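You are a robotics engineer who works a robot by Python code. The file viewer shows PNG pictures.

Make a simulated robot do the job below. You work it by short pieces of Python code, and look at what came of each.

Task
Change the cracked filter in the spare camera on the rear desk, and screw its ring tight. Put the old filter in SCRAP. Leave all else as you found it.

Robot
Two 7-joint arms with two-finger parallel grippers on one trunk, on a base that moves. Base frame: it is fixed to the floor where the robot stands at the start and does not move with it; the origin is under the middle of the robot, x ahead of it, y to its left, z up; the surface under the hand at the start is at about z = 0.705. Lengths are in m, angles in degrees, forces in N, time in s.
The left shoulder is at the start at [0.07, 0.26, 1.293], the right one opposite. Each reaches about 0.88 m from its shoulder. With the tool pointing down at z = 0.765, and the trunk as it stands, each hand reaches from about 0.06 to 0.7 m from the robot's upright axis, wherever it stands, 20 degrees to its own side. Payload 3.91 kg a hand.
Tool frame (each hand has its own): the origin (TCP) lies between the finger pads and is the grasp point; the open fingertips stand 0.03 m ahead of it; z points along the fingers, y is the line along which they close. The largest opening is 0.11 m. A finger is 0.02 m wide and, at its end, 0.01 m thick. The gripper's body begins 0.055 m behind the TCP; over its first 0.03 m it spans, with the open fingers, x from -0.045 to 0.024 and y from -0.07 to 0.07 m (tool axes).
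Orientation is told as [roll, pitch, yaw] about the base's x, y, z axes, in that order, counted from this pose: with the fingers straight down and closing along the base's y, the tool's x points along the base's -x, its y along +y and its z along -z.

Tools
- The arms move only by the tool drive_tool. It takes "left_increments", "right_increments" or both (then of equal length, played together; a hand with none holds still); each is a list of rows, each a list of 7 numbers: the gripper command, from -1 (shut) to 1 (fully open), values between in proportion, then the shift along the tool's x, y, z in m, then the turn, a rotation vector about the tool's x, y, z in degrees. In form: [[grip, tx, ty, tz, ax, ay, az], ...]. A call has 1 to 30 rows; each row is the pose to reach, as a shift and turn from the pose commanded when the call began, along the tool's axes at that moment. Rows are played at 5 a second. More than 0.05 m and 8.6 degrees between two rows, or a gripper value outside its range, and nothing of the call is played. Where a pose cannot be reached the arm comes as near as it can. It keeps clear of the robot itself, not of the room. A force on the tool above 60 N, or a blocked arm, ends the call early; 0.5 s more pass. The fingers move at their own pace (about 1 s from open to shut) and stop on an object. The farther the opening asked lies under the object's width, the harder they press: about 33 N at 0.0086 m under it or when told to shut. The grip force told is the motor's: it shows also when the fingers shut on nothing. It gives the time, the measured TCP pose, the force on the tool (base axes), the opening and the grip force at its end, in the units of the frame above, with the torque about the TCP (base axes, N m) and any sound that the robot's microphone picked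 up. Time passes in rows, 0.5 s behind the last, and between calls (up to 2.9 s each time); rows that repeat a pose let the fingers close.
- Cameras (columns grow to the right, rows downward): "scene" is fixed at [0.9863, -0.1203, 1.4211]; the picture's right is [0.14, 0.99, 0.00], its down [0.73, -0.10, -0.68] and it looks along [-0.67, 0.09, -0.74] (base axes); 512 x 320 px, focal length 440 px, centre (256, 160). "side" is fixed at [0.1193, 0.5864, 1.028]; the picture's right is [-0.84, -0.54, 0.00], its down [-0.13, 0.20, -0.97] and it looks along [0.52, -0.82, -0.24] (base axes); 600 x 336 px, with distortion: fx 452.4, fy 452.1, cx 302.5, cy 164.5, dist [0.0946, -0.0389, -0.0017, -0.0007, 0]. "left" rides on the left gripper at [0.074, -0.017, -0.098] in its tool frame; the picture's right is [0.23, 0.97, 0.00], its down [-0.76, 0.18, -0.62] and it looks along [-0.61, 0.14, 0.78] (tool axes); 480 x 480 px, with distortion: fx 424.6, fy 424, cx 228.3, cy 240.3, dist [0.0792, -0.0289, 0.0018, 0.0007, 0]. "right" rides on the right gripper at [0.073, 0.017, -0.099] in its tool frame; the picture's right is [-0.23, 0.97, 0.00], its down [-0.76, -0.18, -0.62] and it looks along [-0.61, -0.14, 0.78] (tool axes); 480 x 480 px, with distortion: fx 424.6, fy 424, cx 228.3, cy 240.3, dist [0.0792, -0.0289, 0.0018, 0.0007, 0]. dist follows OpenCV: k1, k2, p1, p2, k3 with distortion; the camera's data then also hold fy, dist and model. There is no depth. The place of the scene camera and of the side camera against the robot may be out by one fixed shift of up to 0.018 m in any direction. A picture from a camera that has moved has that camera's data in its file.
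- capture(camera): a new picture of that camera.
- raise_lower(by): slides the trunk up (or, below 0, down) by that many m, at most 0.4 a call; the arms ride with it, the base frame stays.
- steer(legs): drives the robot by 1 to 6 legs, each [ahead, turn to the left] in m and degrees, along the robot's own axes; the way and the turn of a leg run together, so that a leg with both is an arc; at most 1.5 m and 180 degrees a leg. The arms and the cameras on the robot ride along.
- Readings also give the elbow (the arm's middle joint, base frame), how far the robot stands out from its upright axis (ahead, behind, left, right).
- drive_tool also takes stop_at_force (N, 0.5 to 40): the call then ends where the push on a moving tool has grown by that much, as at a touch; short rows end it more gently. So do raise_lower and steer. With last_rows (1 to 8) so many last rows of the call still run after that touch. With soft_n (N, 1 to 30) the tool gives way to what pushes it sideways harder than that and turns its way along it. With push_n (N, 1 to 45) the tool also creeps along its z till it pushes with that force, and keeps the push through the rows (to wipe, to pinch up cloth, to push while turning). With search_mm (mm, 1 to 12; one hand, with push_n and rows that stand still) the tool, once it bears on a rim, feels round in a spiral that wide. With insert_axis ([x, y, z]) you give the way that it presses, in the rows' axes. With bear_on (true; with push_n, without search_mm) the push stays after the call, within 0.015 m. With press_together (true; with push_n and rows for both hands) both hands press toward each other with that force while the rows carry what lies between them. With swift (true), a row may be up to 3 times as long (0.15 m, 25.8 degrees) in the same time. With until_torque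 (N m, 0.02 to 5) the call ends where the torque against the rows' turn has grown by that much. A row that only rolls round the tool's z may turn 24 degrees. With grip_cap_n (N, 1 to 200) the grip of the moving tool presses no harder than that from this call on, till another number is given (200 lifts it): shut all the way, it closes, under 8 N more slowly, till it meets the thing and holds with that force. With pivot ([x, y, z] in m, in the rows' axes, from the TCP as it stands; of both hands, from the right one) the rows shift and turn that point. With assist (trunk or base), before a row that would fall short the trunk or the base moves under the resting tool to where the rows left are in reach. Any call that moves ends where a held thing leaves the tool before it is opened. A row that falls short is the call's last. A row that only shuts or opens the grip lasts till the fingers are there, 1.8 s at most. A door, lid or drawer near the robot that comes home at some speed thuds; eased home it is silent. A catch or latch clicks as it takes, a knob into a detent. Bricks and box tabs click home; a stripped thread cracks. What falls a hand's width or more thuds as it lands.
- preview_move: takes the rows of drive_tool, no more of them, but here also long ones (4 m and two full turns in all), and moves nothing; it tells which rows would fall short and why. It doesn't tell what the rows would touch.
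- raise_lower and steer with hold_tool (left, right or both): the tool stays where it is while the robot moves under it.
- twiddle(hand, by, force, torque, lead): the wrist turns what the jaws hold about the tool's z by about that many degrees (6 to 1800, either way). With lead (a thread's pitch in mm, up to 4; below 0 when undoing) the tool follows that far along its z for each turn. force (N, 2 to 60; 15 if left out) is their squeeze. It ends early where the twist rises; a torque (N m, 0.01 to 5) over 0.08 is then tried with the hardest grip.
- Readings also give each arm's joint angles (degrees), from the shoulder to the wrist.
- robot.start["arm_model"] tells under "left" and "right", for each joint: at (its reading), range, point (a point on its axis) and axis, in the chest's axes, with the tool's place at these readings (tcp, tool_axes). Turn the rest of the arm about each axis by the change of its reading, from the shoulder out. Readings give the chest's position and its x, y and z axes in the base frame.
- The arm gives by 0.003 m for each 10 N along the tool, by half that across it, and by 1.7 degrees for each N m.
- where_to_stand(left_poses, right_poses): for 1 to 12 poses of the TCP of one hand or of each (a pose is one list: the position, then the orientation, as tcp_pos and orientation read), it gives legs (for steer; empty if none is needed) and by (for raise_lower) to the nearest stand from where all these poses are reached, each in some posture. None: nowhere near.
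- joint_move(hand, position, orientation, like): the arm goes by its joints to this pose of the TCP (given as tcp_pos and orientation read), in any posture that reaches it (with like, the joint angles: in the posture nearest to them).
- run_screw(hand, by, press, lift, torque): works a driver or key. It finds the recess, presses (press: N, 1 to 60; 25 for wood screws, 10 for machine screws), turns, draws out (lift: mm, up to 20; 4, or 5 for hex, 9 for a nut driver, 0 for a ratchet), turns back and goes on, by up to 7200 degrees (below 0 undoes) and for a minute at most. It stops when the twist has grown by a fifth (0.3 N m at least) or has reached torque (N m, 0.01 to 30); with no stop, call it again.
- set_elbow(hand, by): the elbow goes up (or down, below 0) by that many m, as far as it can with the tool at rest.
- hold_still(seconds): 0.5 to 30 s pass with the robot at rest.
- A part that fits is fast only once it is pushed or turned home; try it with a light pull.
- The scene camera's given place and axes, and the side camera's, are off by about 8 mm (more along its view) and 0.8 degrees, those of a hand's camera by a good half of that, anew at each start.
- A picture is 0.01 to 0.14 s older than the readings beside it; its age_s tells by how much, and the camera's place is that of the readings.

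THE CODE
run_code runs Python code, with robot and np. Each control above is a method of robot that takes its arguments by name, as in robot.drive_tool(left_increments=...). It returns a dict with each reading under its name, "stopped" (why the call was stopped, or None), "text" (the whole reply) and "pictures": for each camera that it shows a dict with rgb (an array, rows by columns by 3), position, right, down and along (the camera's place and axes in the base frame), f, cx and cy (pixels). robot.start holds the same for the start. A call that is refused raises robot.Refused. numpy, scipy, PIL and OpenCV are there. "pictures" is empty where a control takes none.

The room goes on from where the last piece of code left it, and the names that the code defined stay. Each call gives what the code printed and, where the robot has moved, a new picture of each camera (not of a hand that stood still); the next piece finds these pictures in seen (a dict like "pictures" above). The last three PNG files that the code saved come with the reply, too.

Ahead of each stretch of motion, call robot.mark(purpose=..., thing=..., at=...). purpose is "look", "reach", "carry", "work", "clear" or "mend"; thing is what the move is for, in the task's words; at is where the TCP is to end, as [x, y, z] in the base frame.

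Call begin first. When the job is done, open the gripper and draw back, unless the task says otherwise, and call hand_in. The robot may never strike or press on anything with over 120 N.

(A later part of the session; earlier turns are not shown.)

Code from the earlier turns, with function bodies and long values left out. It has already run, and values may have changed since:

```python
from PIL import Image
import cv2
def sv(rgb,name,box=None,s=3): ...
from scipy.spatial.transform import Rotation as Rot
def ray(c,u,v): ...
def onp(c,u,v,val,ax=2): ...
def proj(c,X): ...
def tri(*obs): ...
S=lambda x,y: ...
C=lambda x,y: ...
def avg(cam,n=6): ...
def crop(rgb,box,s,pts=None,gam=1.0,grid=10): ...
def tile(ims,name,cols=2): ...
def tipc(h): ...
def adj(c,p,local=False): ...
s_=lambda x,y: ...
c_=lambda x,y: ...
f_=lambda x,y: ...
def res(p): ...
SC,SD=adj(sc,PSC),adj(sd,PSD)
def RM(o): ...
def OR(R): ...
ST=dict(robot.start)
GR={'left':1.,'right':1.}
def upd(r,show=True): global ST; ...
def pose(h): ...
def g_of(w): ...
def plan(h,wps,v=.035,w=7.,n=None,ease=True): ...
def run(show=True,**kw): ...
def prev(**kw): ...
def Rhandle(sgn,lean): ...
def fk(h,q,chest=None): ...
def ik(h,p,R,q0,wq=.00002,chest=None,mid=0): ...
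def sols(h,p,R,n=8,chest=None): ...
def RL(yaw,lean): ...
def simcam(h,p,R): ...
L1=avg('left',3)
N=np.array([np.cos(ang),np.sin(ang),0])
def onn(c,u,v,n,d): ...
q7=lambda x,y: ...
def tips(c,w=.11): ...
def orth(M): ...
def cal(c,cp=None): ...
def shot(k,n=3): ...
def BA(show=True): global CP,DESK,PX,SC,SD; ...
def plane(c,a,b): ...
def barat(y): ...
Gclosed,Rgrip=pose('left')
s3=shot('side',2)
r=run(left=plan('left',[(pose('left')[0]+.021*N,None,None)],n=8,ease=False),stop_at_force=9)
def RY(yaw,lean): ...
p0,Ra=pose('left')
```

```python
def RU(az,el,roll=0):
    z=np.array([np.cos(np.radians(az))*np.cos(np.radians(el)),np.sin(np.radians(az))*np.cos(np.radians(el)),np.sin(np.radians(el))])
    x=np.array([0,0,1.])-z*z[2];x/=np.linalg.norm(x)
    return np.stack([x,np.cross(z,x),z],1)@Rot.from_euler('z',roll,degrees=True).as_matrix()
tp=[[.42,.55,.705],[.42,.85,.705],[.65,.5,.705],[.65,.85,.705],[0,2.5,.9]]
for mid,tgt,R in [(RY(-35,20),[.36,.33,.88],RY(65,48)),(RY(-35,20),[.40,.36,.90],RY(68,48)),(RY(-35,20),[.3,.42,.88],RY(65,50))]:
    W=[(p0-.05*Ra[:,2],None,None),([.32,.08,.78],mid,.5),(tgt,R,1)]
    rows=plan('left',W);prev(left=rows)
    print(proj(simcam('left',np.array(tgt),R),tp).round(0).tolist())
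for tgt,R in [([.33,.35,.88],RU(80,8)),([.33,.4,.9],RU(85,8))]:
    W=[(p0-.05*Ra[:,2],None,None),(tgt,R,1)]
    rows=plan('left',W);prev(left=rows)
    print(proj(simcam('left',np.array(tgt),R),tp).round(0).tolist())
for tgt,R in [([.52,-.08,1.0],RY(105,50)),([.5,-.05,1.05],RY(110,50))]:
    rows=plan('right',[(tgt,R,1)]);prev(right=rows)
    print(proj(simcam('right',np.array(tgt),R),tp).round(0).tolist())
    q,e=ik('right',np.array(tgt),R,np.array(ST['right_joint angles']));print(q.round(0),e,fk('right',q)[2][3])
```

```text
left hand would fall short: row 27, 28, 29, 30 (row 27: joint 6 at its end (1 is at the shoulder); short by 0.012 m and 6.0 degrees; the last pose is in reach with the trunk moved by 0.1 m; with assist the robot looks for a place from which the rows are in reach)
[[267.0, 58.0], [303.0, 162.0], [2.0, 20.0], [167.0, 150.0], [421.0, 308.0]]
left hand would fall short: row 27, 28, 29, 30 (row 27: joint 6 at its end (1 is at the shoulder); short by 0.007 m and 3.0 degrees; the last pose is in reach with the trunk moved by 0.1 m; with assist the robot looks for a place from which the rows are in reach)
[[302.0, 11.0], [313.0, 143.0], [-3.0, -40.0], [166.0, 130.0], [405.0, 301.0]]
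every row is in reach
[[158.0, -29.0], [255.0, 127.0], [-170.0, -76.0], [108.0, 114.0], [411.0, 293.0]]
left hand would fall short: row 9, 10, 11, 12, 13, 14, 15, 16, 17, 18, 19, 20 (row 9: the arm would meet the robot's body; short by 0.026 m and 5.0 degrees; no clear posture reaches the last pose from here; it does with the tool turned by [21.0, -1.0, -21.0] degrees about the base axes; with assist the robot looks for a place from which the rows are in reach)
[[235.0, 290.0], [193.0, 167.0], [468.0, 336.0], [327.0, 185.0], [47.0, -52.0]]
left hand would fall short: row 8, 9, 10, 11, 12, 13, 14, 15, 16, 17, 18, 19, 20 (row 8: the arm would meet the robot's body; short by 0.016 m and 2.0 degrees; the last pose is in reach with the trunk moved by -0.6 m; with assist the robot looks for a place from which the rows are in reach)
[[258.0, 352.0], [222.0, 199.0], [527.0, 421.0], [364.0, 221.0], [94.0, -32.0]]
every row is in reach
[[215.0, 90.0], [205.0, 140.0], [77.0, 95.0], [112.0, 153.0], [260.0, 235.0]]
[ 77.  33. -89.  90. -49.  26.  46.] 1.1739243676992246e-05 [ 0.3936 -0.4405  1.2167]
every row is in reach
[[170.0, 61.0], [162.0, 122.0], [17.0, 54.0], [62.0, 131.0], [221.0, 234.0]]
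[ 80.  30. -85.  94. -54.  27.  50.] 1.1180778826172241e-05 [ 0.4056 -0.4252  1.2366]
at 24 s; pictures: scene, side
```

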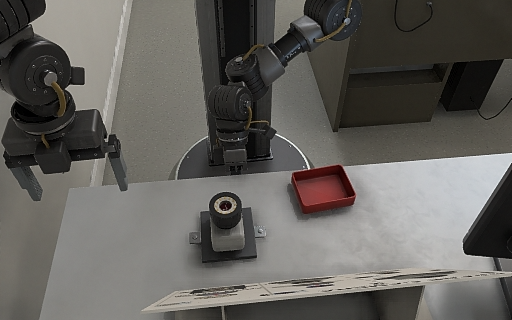

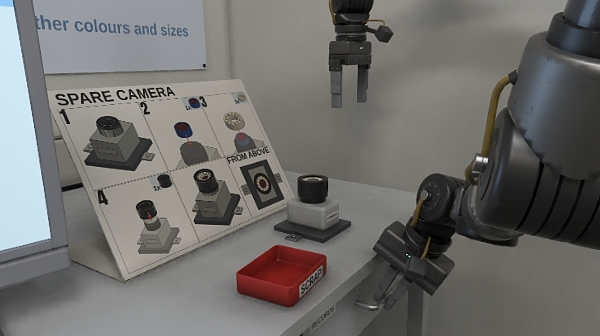

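```python
p0,Ra=pose('left')
g=g_of(.028)
rl=[[g,0,0,0,0,0,0]]*2
GR['left']=g
rl+=plan('left',[(p0-.05*Ra[:,2],None,None),([.29,.04,.75],RY(-52,22),.2),([.29,.17,.78],RY(-12,30),1)],n=20)
rr=plan('right',[([.5,-.05,1.05],RY(112,50),1)],n=22)
prev(left=rl,right=rr)
robot.mark(purpose='look',thing='new filter (not in view of the fixed cameras)',at=[.5,-.05,1.05])
r=run(left=rl,right=rr)
R1=shot('right')
sv(np.rot90(R1['rgb'],2),'a.png',(0,130,480,480),2.8)
```

```text
every row is in reach
time_s: 29.1
left_tcp_pos: [0.2876, 0.1692, 0.7792]
left_orientation: [-0.3, -30.1, -12.0]
left_force: [0.0, -0.3, 0.3]
left_wrist_torque: [0.04, 0.03, 0.01]
left_width: 0.1099
left_finger_force: 0.2
left_joint angles: [-33.3, -5.9, -13.5, 125.0, 18.2, -61.7, -25.5]
left_elbow: [-0.111, 0.2138, 0.9636]
right_tcp_pos: [0.5009, -0.049, 1.0517]
right_orientation: [0.6, -49.8, 111.8]
right_force: [0.4, 0.0, -0.8]
right_wrist_torque: [0.01, -0.04, 0.01]
right_width: 0.1102
right_finger_force: 0.1
right_joint angles: [86.1, 29.9, -95.2, 94.0, -46.3, 31.7, 51.7]
right_elbow: [0.4136, -0.4226, 1.2658]
left joints allow a turn about the tool's z of: [160.0, 0.0]
right joints allow a turn about the tool's z of: [130.0, -240.0]
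trunk travel left (down, up): [-0.802, 0.138]
robot x, y, heading: [0.0024, -0.001, -0.0]
stands out: [0.615, 0.284, 0.323, 0.491]
chest position: [0.0002, 0.0007, 1.2921]
chest axes: [[1.0, 0.0, -0.0001], [0.0, 1.0, -0.0003], [0.0001, 0.0003, 1.0]]
at 29 s; pictures: scene, right, left, side, a.png
```

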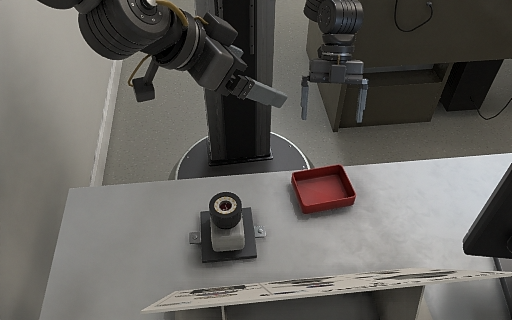

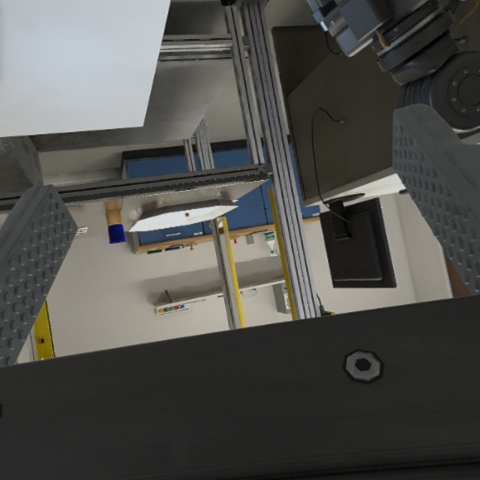

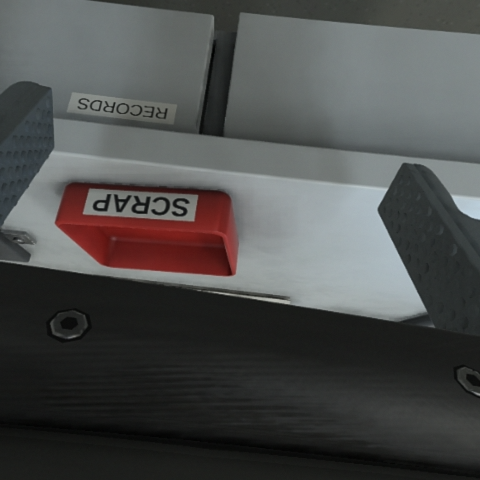

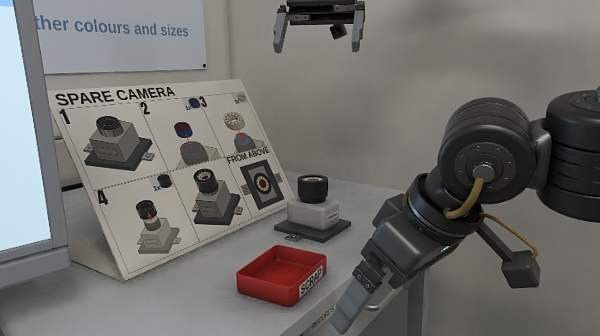

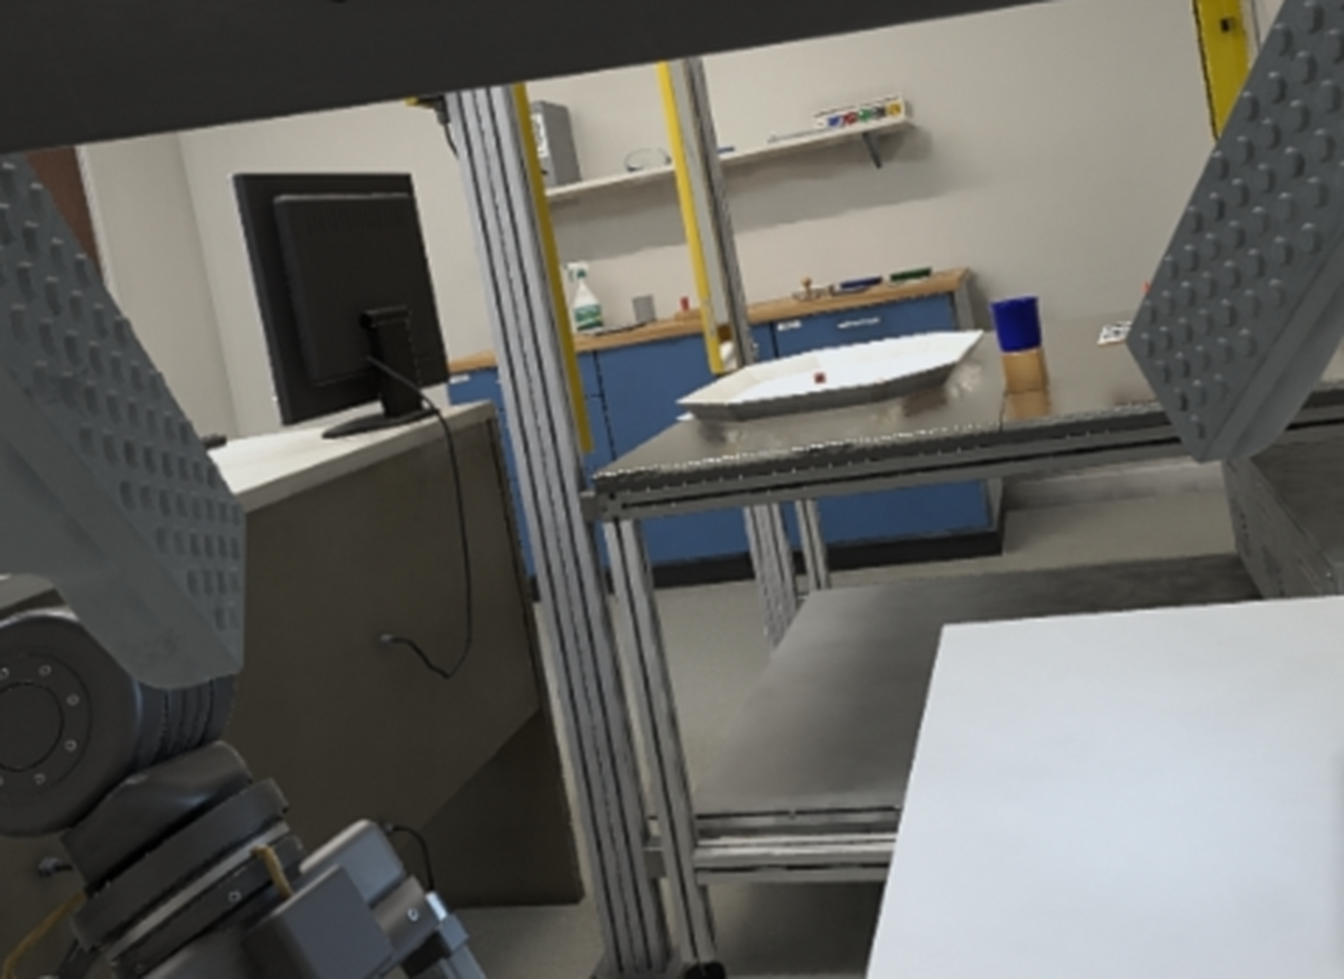

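```python
R1=shot('right',10);c=cal(R1);print(c['position'])
def upright(c,az,el,fov,W=1300,H=800,gam=.8):
    Rv=RU(az,el);f=W/2/np.tan(np.radians(fov/2))
    vc=dict(position=c['position'],right=Rv[:,1],down=-Rv[:,0],along=Rv[:,2],f=f,cx=W/2,cy=H/2)
    u,v=np.meshgrid(np.arange(W),np.arange(H))
    D=(u[...,None]-W/2)/f*vc['right']+(v[...,None]-H/2)/f*vc['down']+vc['along']
    x=D@c['right']/(D@c['along']);y=D@c['down']/(D@c['along']);k=c.get('dist',np.zeros(5));r2=x*x+y*y
    s=1+k[0]*r2+k[1]*r2*r2
    xd=x*s+2*k[2]*x*y+k[3]*(r2+2*x*x);yd=y*s+k[2]*(r2+2*y*y)+2*k[3]*x*y
    xd[r2>1.2]=-9
    im=cv2.remap(c['rgb'],(xd*c['f']+c['cx']).astype('f4'),(yd*c.get('fy',c['f'])+c['cy']).astype('f4'),cv2.INTER_CUBIC)
    vc['rgb']=(255*(im/255.)**gam).astype(np.uint8);return vc
b_=lambda x,y:(479-x/2.8,479-130-y/2.8)
print('leg',onp(c,*b_(700,975),0),'post',onp(c,*b_(635,975),0),'counter corner',onp(c,*b_(582,903),0),'cabinet',onp(c,*b_(1000,553),0),onp(c,*b_(660,586),0),'desk',onp(c,*b_(943,627),.704))
for nm,uv in dict(corner=(595,475),dish=(820,378),blue=(1017,322),wood=(1025,392),cabtop=(968,270),shelf=(865,112)).items():
    o,d=ray(c,*b_(*uv));print(nm,np.degrees(np.arctan2(d[1],d[0])).round(1),np.degrees(np.arcsin(d[2])).round(1))
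Image.fromarray(upright(c,90,-6,26)['rgb']).save('a.png')
Image.fromarray(upright(c,102,-4,30)['rgb']).save('b.png')
```

```text
[ 0.5277 -0.1637  1.0601]
leg [-0.0822  1.5017  0.    ] post [-0.1867  1.507   0.    ] counter corner [-0.3447  1.7078  0.    ] cabinet [0.3778 3.5084 0.    ] [-0.7277  3.5568  0.    ] desk [0.4272 0.8657 0.704 ]
corner 110.7 -9.5
dish 99.2 -6.9
blue 89.7 -5.8
wood 89.9 -9.0
cabtop 91.5 -3.0
shelf 94.9 5.2
at 29 s; pictures: a.png, b.png
```

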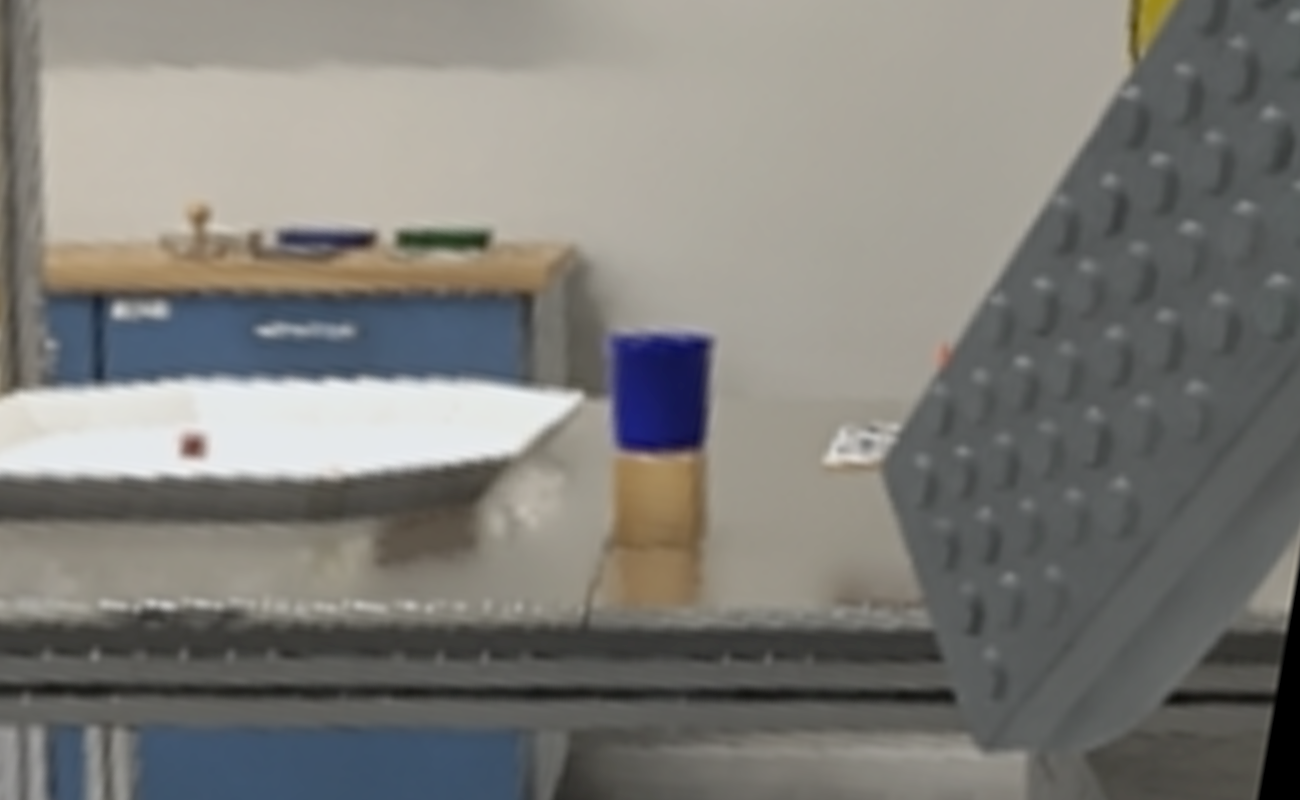

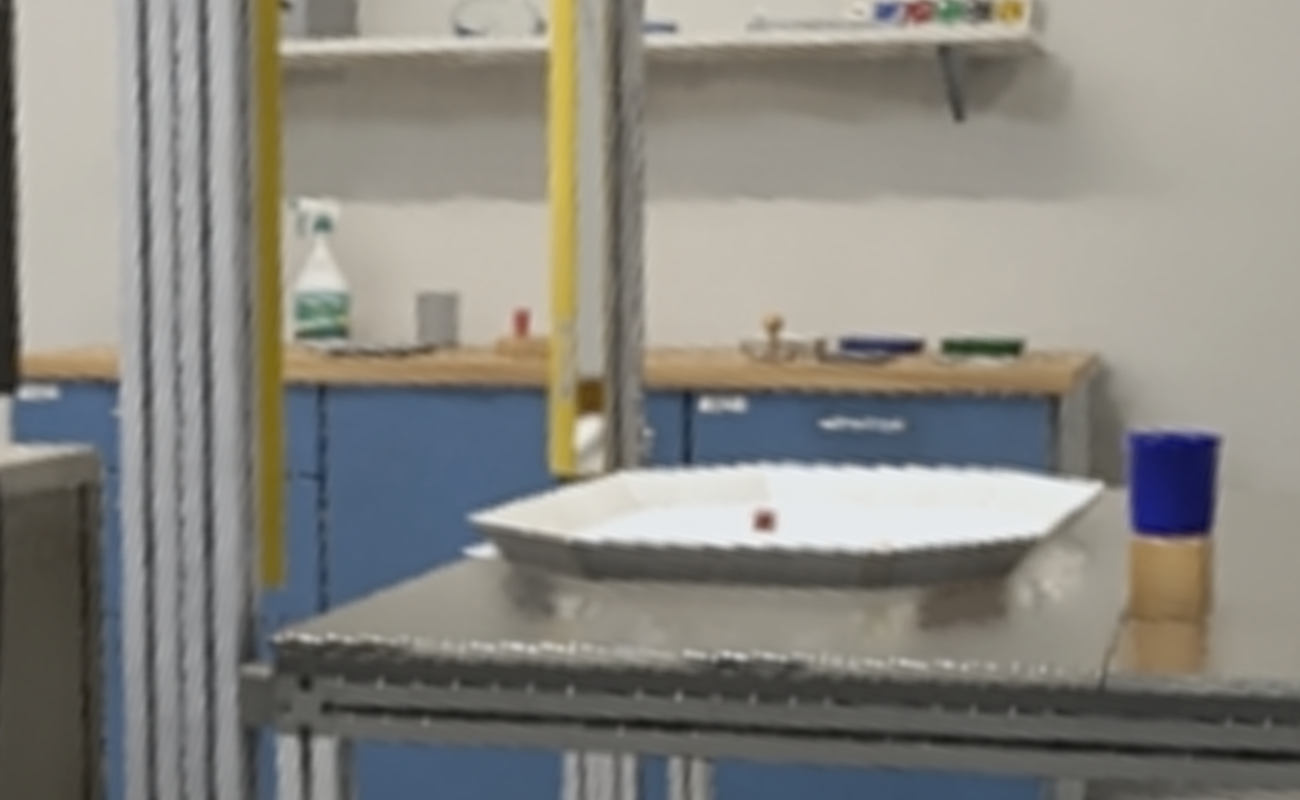

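```python
o,d=ray(c,*b_(490,402));t=np.linalg.norm(np.array([-.345,1.708])-o[:2])/np.linalg.norm(d[:2]);print('op desk top',o+t*d)
zt=(o+t*d)[2];print(onp(c,*b_(240,492),zt),onp(c,*b_(385,425),zt))
print('monitor bottom edge',onp(SC,463,250,.78),onp(SC,511,257,.78))
print('monitor side edge',[tri((SD,u,v),(SC,511,164))for u,v in ((50,110),(45,70),(40,30))])
for h in ('left','right'):
    p,R,pts=fk(h,ST[h+'_joint angles']);print(h,p,np.c_[pts,np.hypot(pts[:,0],pts[:,1])])
```

```text
op desk top [-0.3436  1.7087  0.8758]
[-0.4004  1.0976  0.8758] [-0.4855  1.6048  0.8758]
monitor bottom edge [0.6715 0.2881 0.78  ] [0.6955 0.3599 0.78  ]
monitor side edge [(array([0.6441, 0.3043, 0.9601]), [0.0013, 0.0013]), (array([0.6762, 0.277 , 0.9997]), [0.0065, 0.0065]), (array([0.7102, 0.2477, 1.0426]), [0.0148, 0.0148])]
left [0.2888 0.1709 0.779 ] [[ 0.0699  0.1887  1.2921  0.2012]
 [ 0.0699  0.261   1.2921  0.2702]
 [ 0.0078  0.2494  1.1977  0.2495]
 [-0.1111  0.2148  0.9615  0.2418]
 [ 0.1195  0.1775  0.9443  0.214 ]
 [ 0.1957  0.1913  0.9434  0.2737]
 [ 0.2226  0.1854  0.8958  0.2897]]
right [ 0.5011 -0.0487  1.0519] [[ 0.0699 -0.1869  1.2922  0.1995]
 [ 0.0699 -0.2593  1.2923  0.2686]
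 [ 0.1681 -0.3159  1.2856  0.3578]
 [ 0.4124 -0.4211  1.2663  0.5894]
 [ 0.5395 -0.2268  1.2363  0.5852]
 [ 0.556  -0.1832  1.1744  0.5854]
 [ 0.5401 -0.1442  1.1389  0.559 ]]
at 29 s; pictures: none, as the robot has not moved
```

```python
robot.mark(purpose='look',thing='new filter (other desk)',at=[.31,.33,1.05])
r=upd(robot.steer(legs=[[-.06,50]]))
R2=shot('right',6);c=cal(R2);print(c['position'])
Image.fromarray(upright(c,152,-10,62)['rgb']).save('a.png')
```

```text
time_s: 32.5
left_tcp_pos: [0.0085, 0.3062, 0.7798]
left_orientation: [-0.3, -30.2, 37.1]
left_force: [0.1, -0.2, 0.0]
left_wrist_torque: [-0.03, 0.02, 0.0]
left_width: 0.1099
left_finger_force: 0.0
left_joint angles: [-33.3, -5.9, -13.5, 125.0, 18.2, -61.8, -25.5]
left_elbow: [-0.2851, 0.0309, 0.9632]
right_tcp_pos: [0.3137, 0.3232, 1.0514]
right_orientation: [0.5, -49.9, 160.6]
right_force: [0.0, -0.7, 0.1]
right_wrist_torque: [-0.01, -0.01, 0.03]
right_width: 0.1102
right_finger_force: 0.0
right_joint angles: [86.0, 29.9, -95.2, 94.0, -46.3, 31.7, 51.7]
right_elbow: [0.5373, 0.0096, 1.265]
trunk travel left (down, up): [-0.803, 0.137]
robot x, y, heading: [-0.0487, -0.0252, 49.1]
stands out: [0.615, 0.284, 0.323, 0.492]
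chest position: [-0.0527, -0.0243, 1.2926]
chest axes: [[0.6549, 0.7557, -0.0002], [-0.7557, 0.6549, 0.0002], [0.0003, 0.0, 1.0]]
[0.4176 0.2676 1.0596]
at 32 s; pictures: scene, right, left, side, a.png
```

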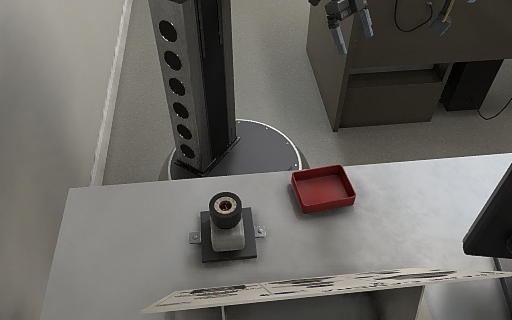

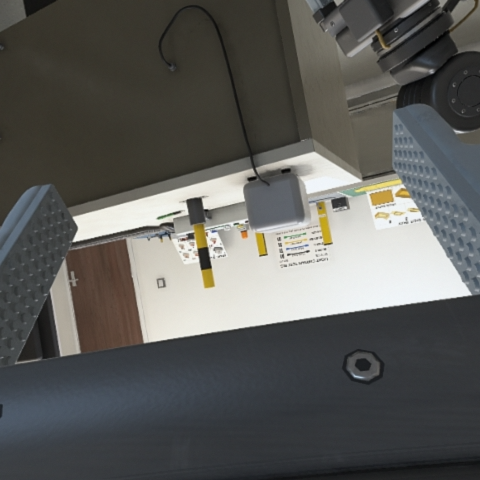

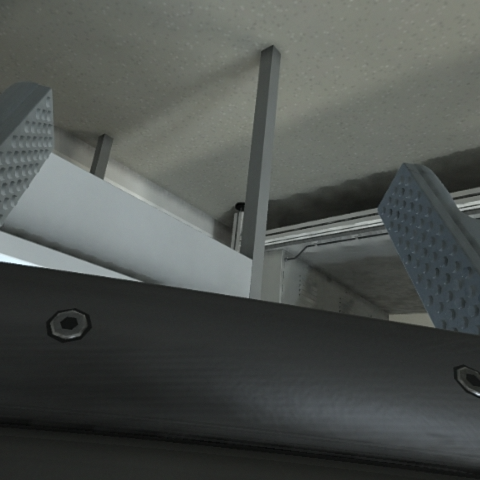

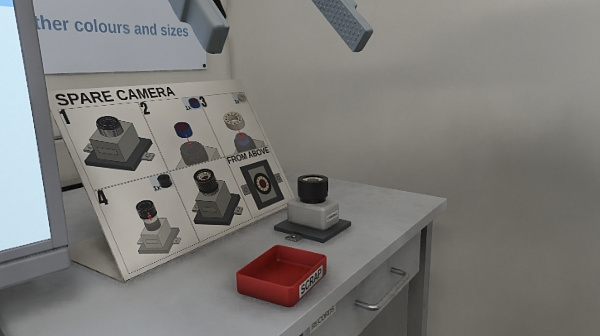

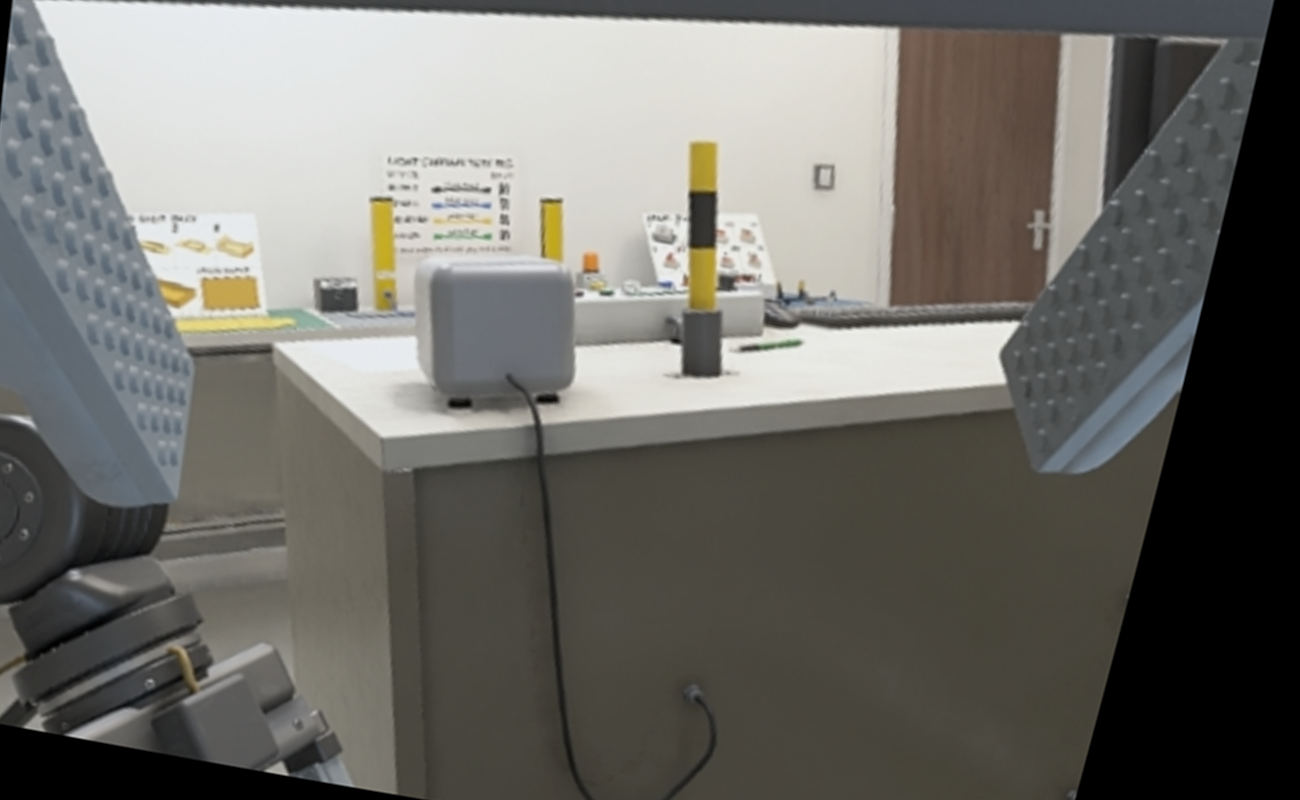

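```python
u=upright(c,152,-10,62)
print('op desk top',onp(u,383,438,.876),onp(u,273,345,.876),onp(u,1000,385,.876),onp(u,1015,322,.876),'printer',onp(u,460,406,.876),'rod',onp(u,702,375,.876))
for z in (0,.1,.15): print(z,onp(u,200,556,z),onp(u,283,545,z))
for z in (.7,.75,.8): print(z,onp(u,190,333,z),onp(u,410,325,z),onp(u,870,303,z))
Image.fromarray(upright(c,168,-4,26,1300,500)['rgb']).save('a.png')
Image.fromarray(upright(c,148,-4,26,1300,500)['rgb']).save('b.png')
crop(np.rot90(R1['rgb'],2),(150,150,360,270),6.5,None,1,0).save('c.png')
```

```text
op desk top [-0.4465  0.4806  0.876 ] [-1.1291  0.5035  0.876 ] [-0.4084  1.1274  0.876 ] [-0.8743  1.6382  0.876 ] printer [-0.5575  0.5822  0.876 ] rod [-0.6174  0.8842  0.876 ]
0 [-3.0826  0.5472  0.    ] [-3.0778  0.7941  0.    ]
0.1 [-2.7523  0.5208  0.1   ] [-2.7479  0.7444  0.1   ]
0.15 [-2.5871  0.5077  0.15  ] [-2.583   0.7196  0.15  ]
0.7 [-3.0257  0.5611  0.7   ] [-2.9417  1.1963  0.7   ] [-2.902   3.0032  0.7   ]
0.75 [-2.547   0.5203  0.75  ] [-2.4747  1.0672  0.75  ] [-2.4405  2.6229  0.75  ]
0.8 [-2.0682  0.4795  0.8   ] [-2.0076  0.938   0.8   ] [-1.9789  2.2425  0.8   ]
at 32 s; pictures: a.png, b.png, c.png
```

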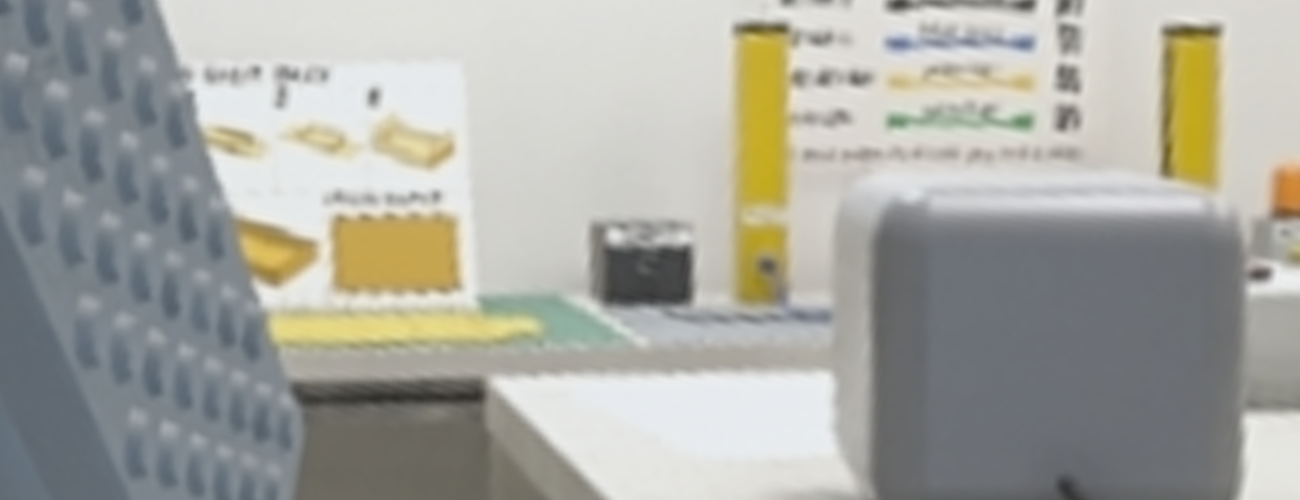

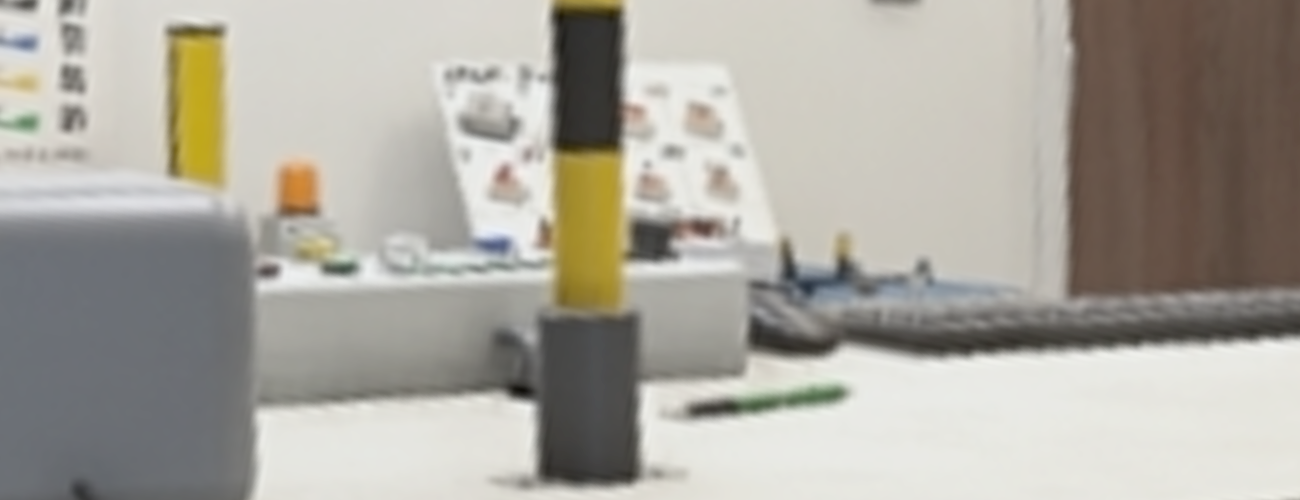

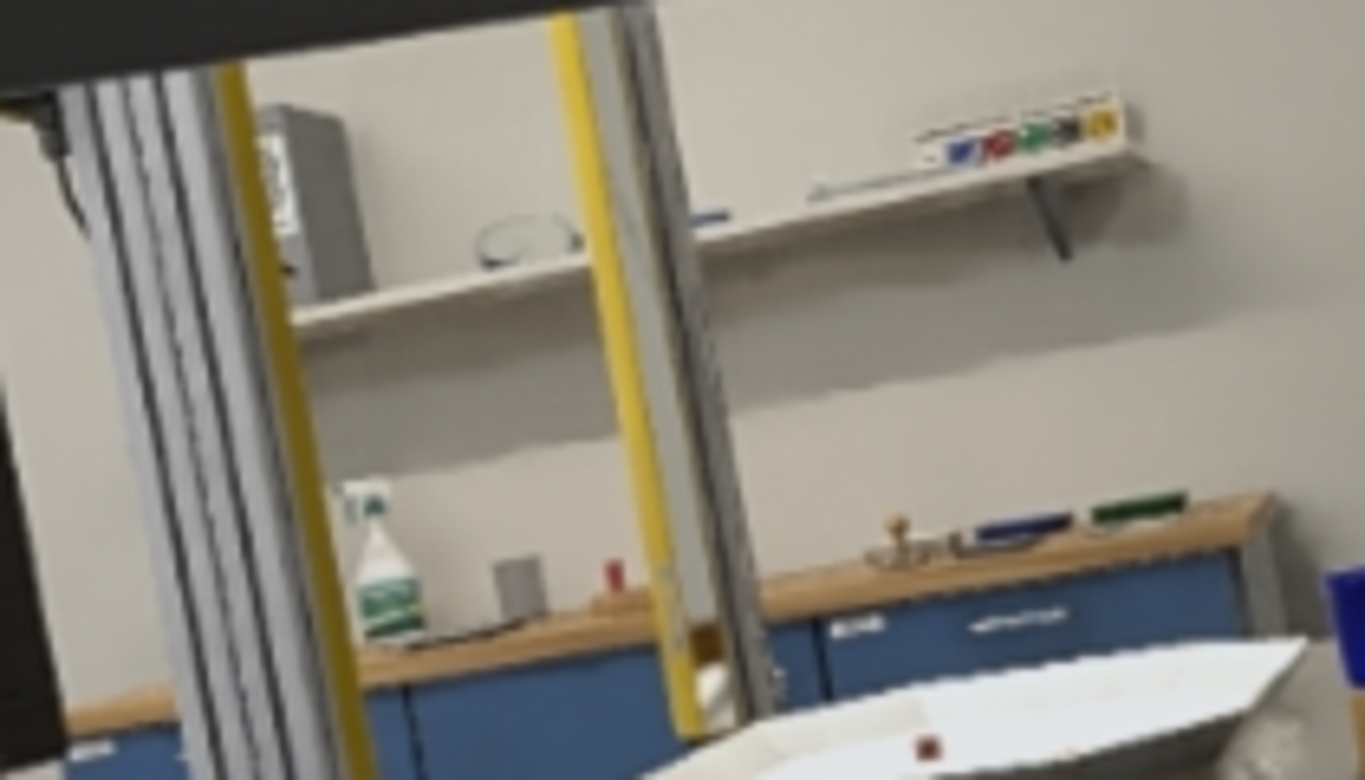

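```python
def base():
    x,y,h=ST['robot x, y, heading'];return np.array([x,y,0]),Rot.from_euler('z',h,degrees=True).as_matrix()
def rel(p,R): o,B=base();return o+B@np.array(p),B@R
for p,yaw,lean in (([.45,.15,1.05],-8,52),([.48,.15,1.1],-8,52),([.5,.15,1.15],-8,52)):
    pp,R=rel(p,RY(yaw,lean));prev(left=plan('left',[(pp,R,1)]))
print(fk('left',ST['left_joint angles'])[0])
```

```text
left hand would fall short: row 5, 6, 7, 8, 9, 10, 11, 12 (row 5: the arm would meet the robot's body; short by 0.021 m and 1.0 degrees; another posture of the arm reaches the last pose; with assist the robot looks for a place from which the rows are in reach)
left hand would fall short: row 5, 6, 7, 8, 9, 10, 11, 12, 13, 14 (row 5: the arm would meet the robot's body; short by 0.031 m and 2.0 degrees; another posture of the arm reaches the last pose; with assist the robot looks for a place from which the rows are in reach)
left hand would fall short: row 5, 6, 7, 8, 9, 10, 11, 12, 13, 14, 15, 16 (row 5: the arm would meet the robot's body; short by 0.029 m and 2.0 degrees; another posture of the arm reaches the last pose; with assist the robot looks for a place from which the rows are in reach)
[0.0074 0.3051 0.7794]
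at 32 s; pictures: scene, side
```

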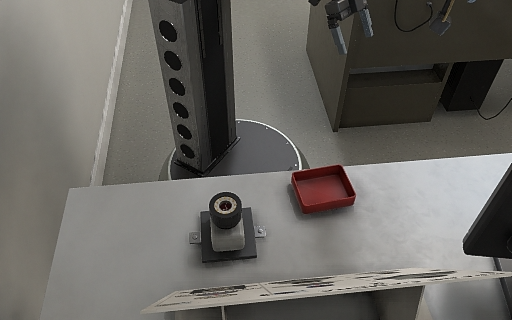

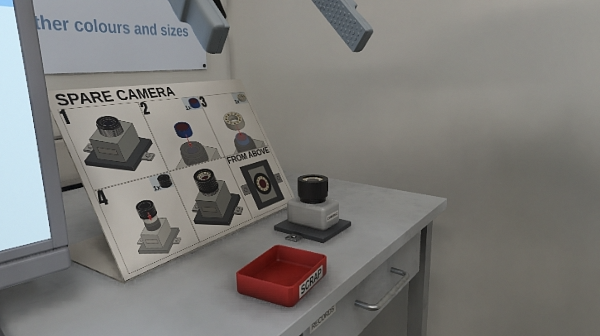

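```python
for mid,p,yaw,lean in (([.42,.2,.86],[.5,.22,1.03],-8,52),([.4,.22,.84],[.48,.24,1.0],-8,52),([.45,.2,.88],[.54,.2,1.08],-8,52)):
    W=[(*rel(mid,RY(-10,46)),1),(*rel(p,RY(yaw,lean)),1)];prev(left=plan('left',W))
    q,e=ik('left',W[1][0],W[1][1],np.array(ST['left_joint angles']));print(q.round(0),e)
```

```text
every row is in reach
[  6.  -1.  -7. 136.  11. -91. -12.] 1.3675855352388004e-05
every row is in reach
[  1.  -6.  -6. 137.  32. -87. -38.] 2.2937531557104926e-05
left hand would fall short: row 14, 15 (row 14: joint 5, 7 at its end (1 is at the shoulder); short by 0.013 m and 0.0 degrees; another posture of the arm reaches the last pose; with assist the robot looks for a place from which the rows are in reach)
[ 19.   2. -12. 132.   7. -98.  -1.] 1.5524587170518457e-05
at 32 s; pictures: scene, side
```

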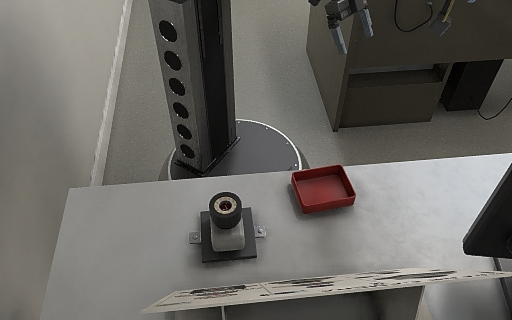

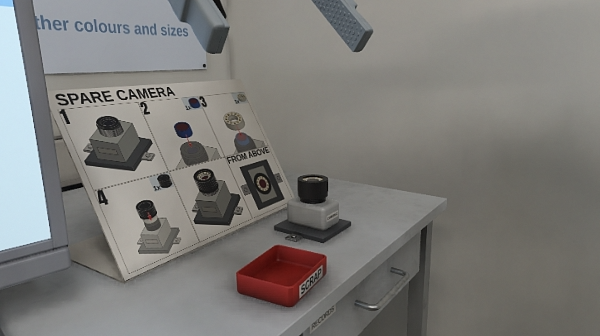

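```python
W=[(*rel([.42,.2,.86],RY(-10,46)),1),(*rel([.5,.22,1.03],RY(-8,52)),1)]
robot.mark(purpose='look',thing='new filter (the way ahead)',at=W[1][0].tolist())
r=run(left=plan('left',W),show=False);print(r['stopped'],r['stands out'],r['left_elbow'],r['left_joint angles'])
if r['stands out'][2]<.45 and r['stands out'][1]<.33:
    robot.mark(purpose='look',thing='new filter (the way ahead)',at=[-.56,-.22,1.03])
    r=upd(robot.steer(legs=[[0,128]]))
    L5=shot('left',5);c=cal(L5);print(c['position'])
    u=upright(c,ST['robot x, y, heading'][2],-10,62);Image.fromarray(u['rgb']).save('a.png')
```

```text
None [0.616, 0.284, 0.473, 0.491] [-0.0813, 0.545, 1.3948] [110.7, 23.4, -146.6, 136.2, -35.2, -68.3, 172.6]
at 39 s; pictures: scene, left, side
```

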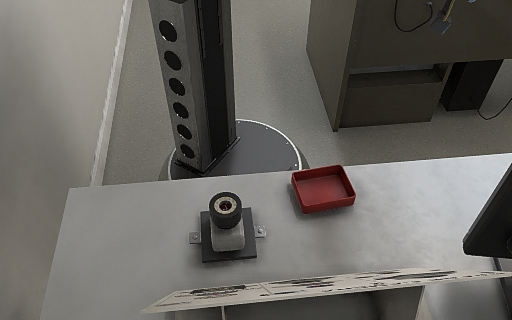

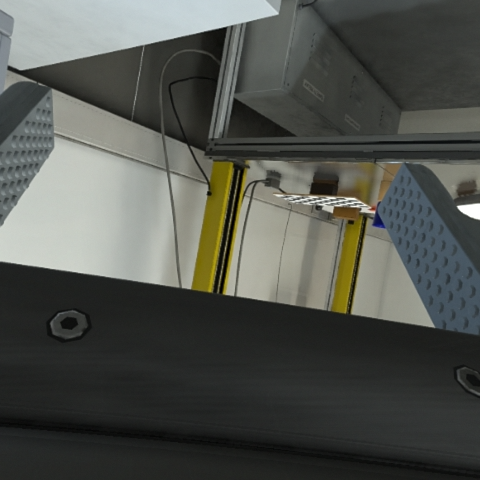

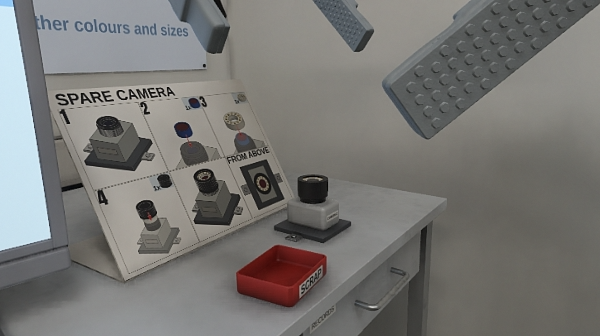

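```python
L4=shot('left',4);Image.fromarray(upright(cal(L4),50,-10,62)['rgb']).save('b.png')
print(ST['left_tcp_pos'],ST['left_orientation'])
robot.mark(purpose='look',thing='new filter (the way ahead)',at=[-.56,-.21,1.03])
r=upd(robot.steer(legs=[[0,126]]))
L5=shot('left',5);c=cal(L5);print(c['position'])
u=upright(c,ST['robot x, y, heading'][2],-10,62);Image.fromarray(u['rgb']).save('a.png')
```

```text
[0.1117, 0.4993, 1.0251] [-0.2, -51.9, 41.0]
time_s: 44.5
left_tcp_pos: [-0.5768, -0.1762, 1.0264]
left_orientation: [0.0, -52.0, 164.6]
left_force: [-0.5, 0.4, -0.4]
left_wrist_torque: [0.03, 0.01, -0.03]
left_width: 0.1099
left_finger_force: 0.0
left_joint angles: [110.8, 23.3, -146.6, 136.3, -35.4, -68.3, 172.9]
left_elbow: [-0.5069, -0.3629, 1.3964]
right_tcp_pos: [-0.5429, 0.0894, 1.0512]
right_orientation: [0.5, -49.9, -75.4]
right_force: [-0.4, 1.0, -0.7]
right_wrist_torque: [-0.04, 0.0, -0.03]
right_width: 0.1102
right_finger_force: 0.0
right_joint angles: [85.9, 30.0, -95.1, 94.1, -46.4, 31.6, 51.7]
right_elbow: [-0.4086, 0.4489, 1.266]
trunk travel left (down, up): [-0.803, 0.137]
robot x, y, heading: [-0.0519, -0.0246, 172.8]
stands out: [0.615, 0.284, 0.471, 0.492]
chest position: [-0.0528, -0.0225, 1.2934]
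chest axes: [[-0.9921, 0.1252, -0.0001], [-0.1252, -0.9921, 0.0001], [-0.0001, 0.0001, 1.0]]
[-0.4629 -0.192   1.0347]
at 44 s; pictures: scene, right, left, side, b.png, a.png
```

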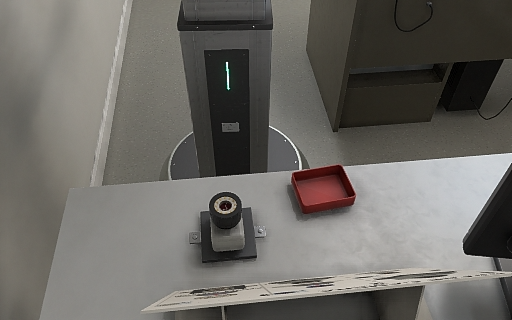

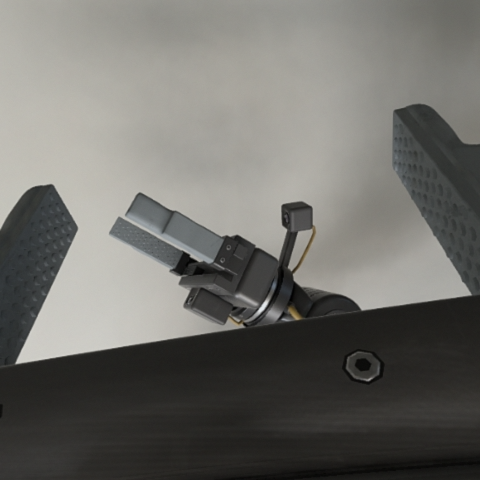

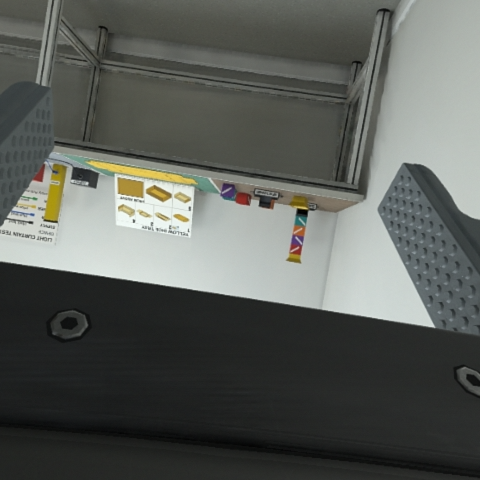

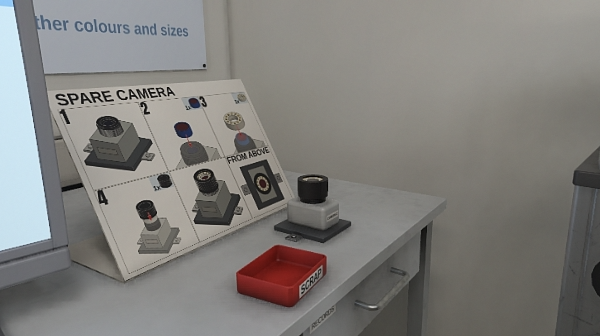

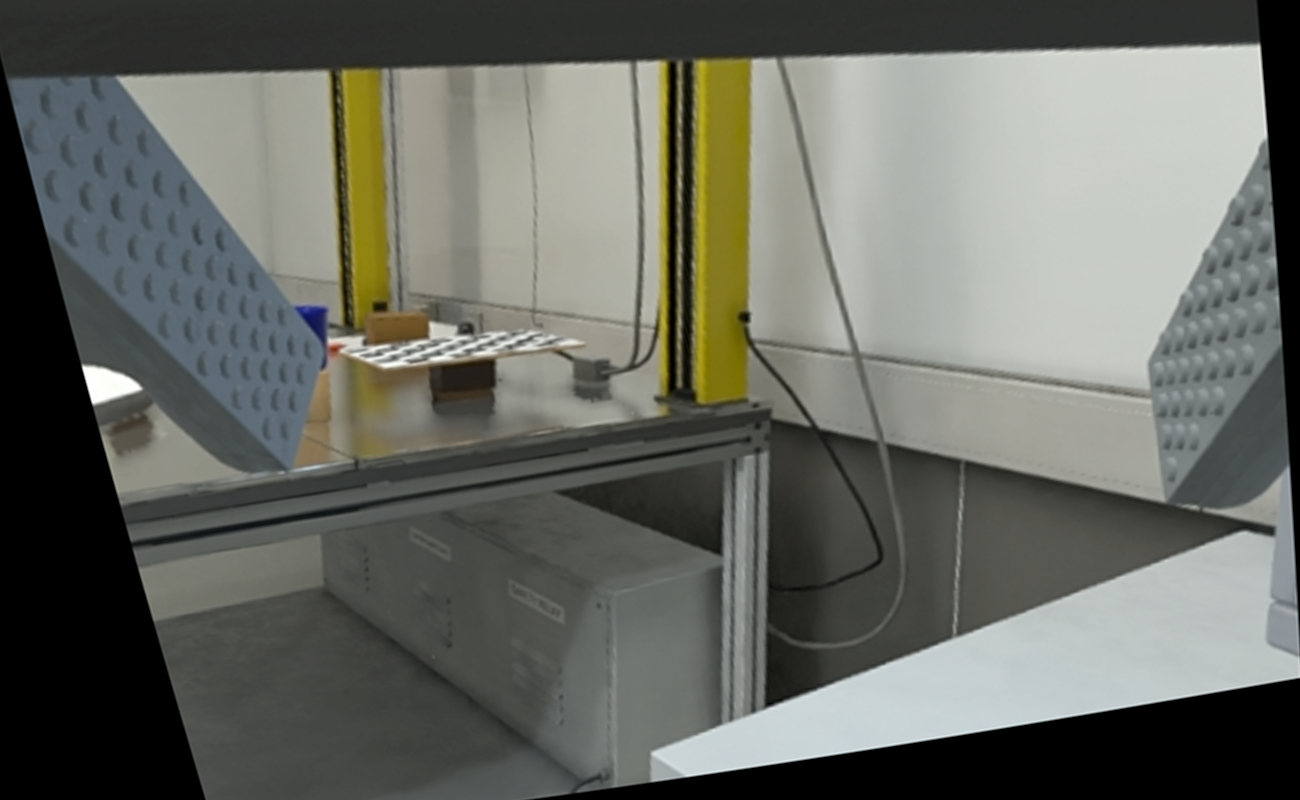

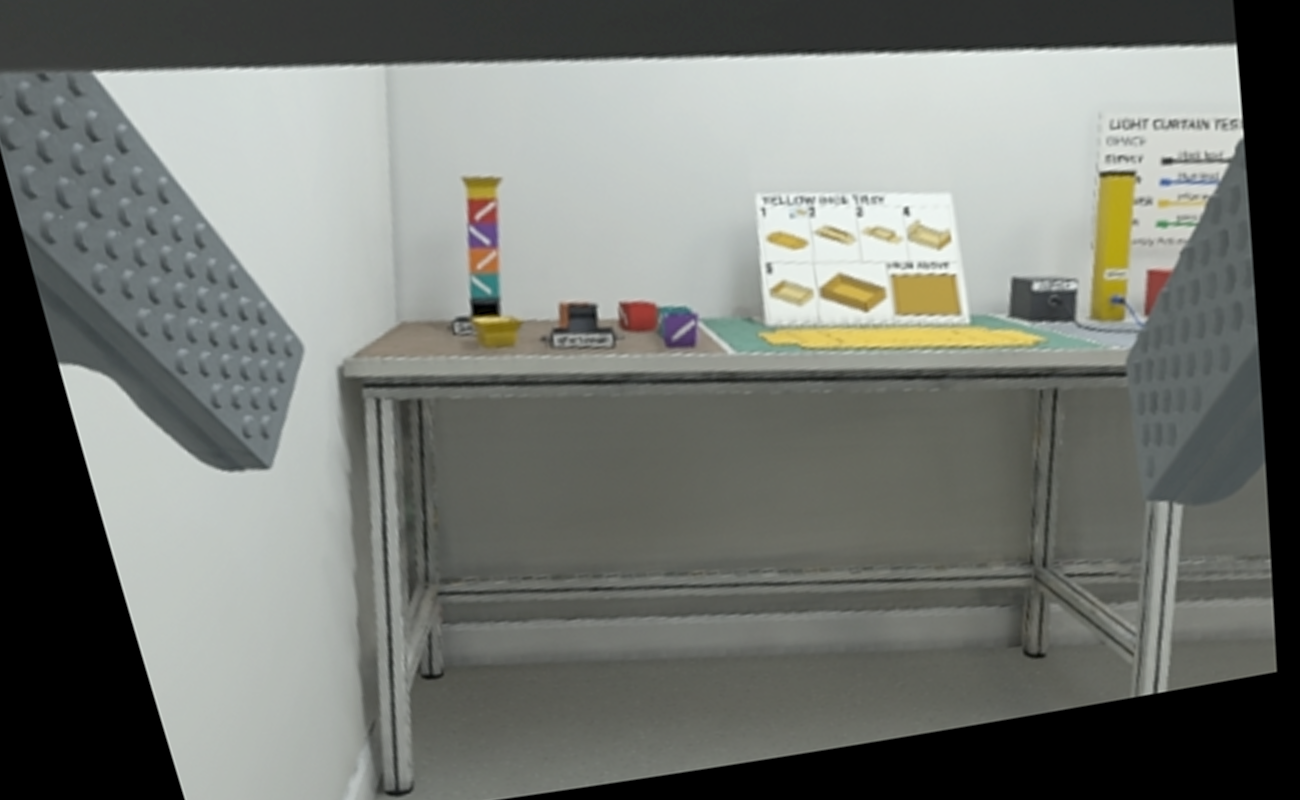

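```python
print('legs',onp(u,397,795,0),onp(u,432,678,0),onp(u,1035,657,0))
o,d=ray(u,345,360);print(o+d*(-2.45-o[0])/d[0])
for p,yaw,lean in (([.55,-.2,1.08],-30,48),([.55,-.25,1.08],-40,48),([.5,-.28,1.08],-50,48)):
    pp,R=rel(p,RY(yaw,lean));m=rel([.52,-.12,1.07],RY(40,48));rows=plan('right',[(*m,1),(pp,R,1)]);prev(right=rows);print(len(rows))
    sols('right',pp,R,5)
```

```text
legs [-2.2936 -0.4181  0.    ] [-2.7859 -0.3911  0.    ] [-2.726   1.0045  0.    ]
[-2.45   -0.4953  0.767 ]
right hand would fall short: row 18, 19, 20, 21, 22, 23, 24, 25, 26 (row 18: joint 5, 7 at its end (1 is at the shoulder); short by 0.008 m and 8.0 degrees; another posture of the arm reaches the last pose; with assist the robot looks for a place from which the rows are in reach)
26
right hand would fall short: row 18, 19, 20, 21, 22, 23, 24, 25, 26, 27, 28 (row 18: joint 7 at its end (1 is at the shoulder); short by 0.01 m and 7.0 degrees; another posture of the arm reaches the last pose; with assist the robot looks for a place from which the rows are in reach)
28
right hand would fall short: row 17, 18, 19, 20, 21, 22, 23, 24, 25, 26, 27, 28, 29 (row 17: joint 7 at its end (1 is at the shoulder); short by 0.005 m and 3.0 degrees; another posture of the arm reaches the last pose; with assist the robot looks for a place from which the rows are in reach)
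29
at 44 s; pictures: scene, side
```

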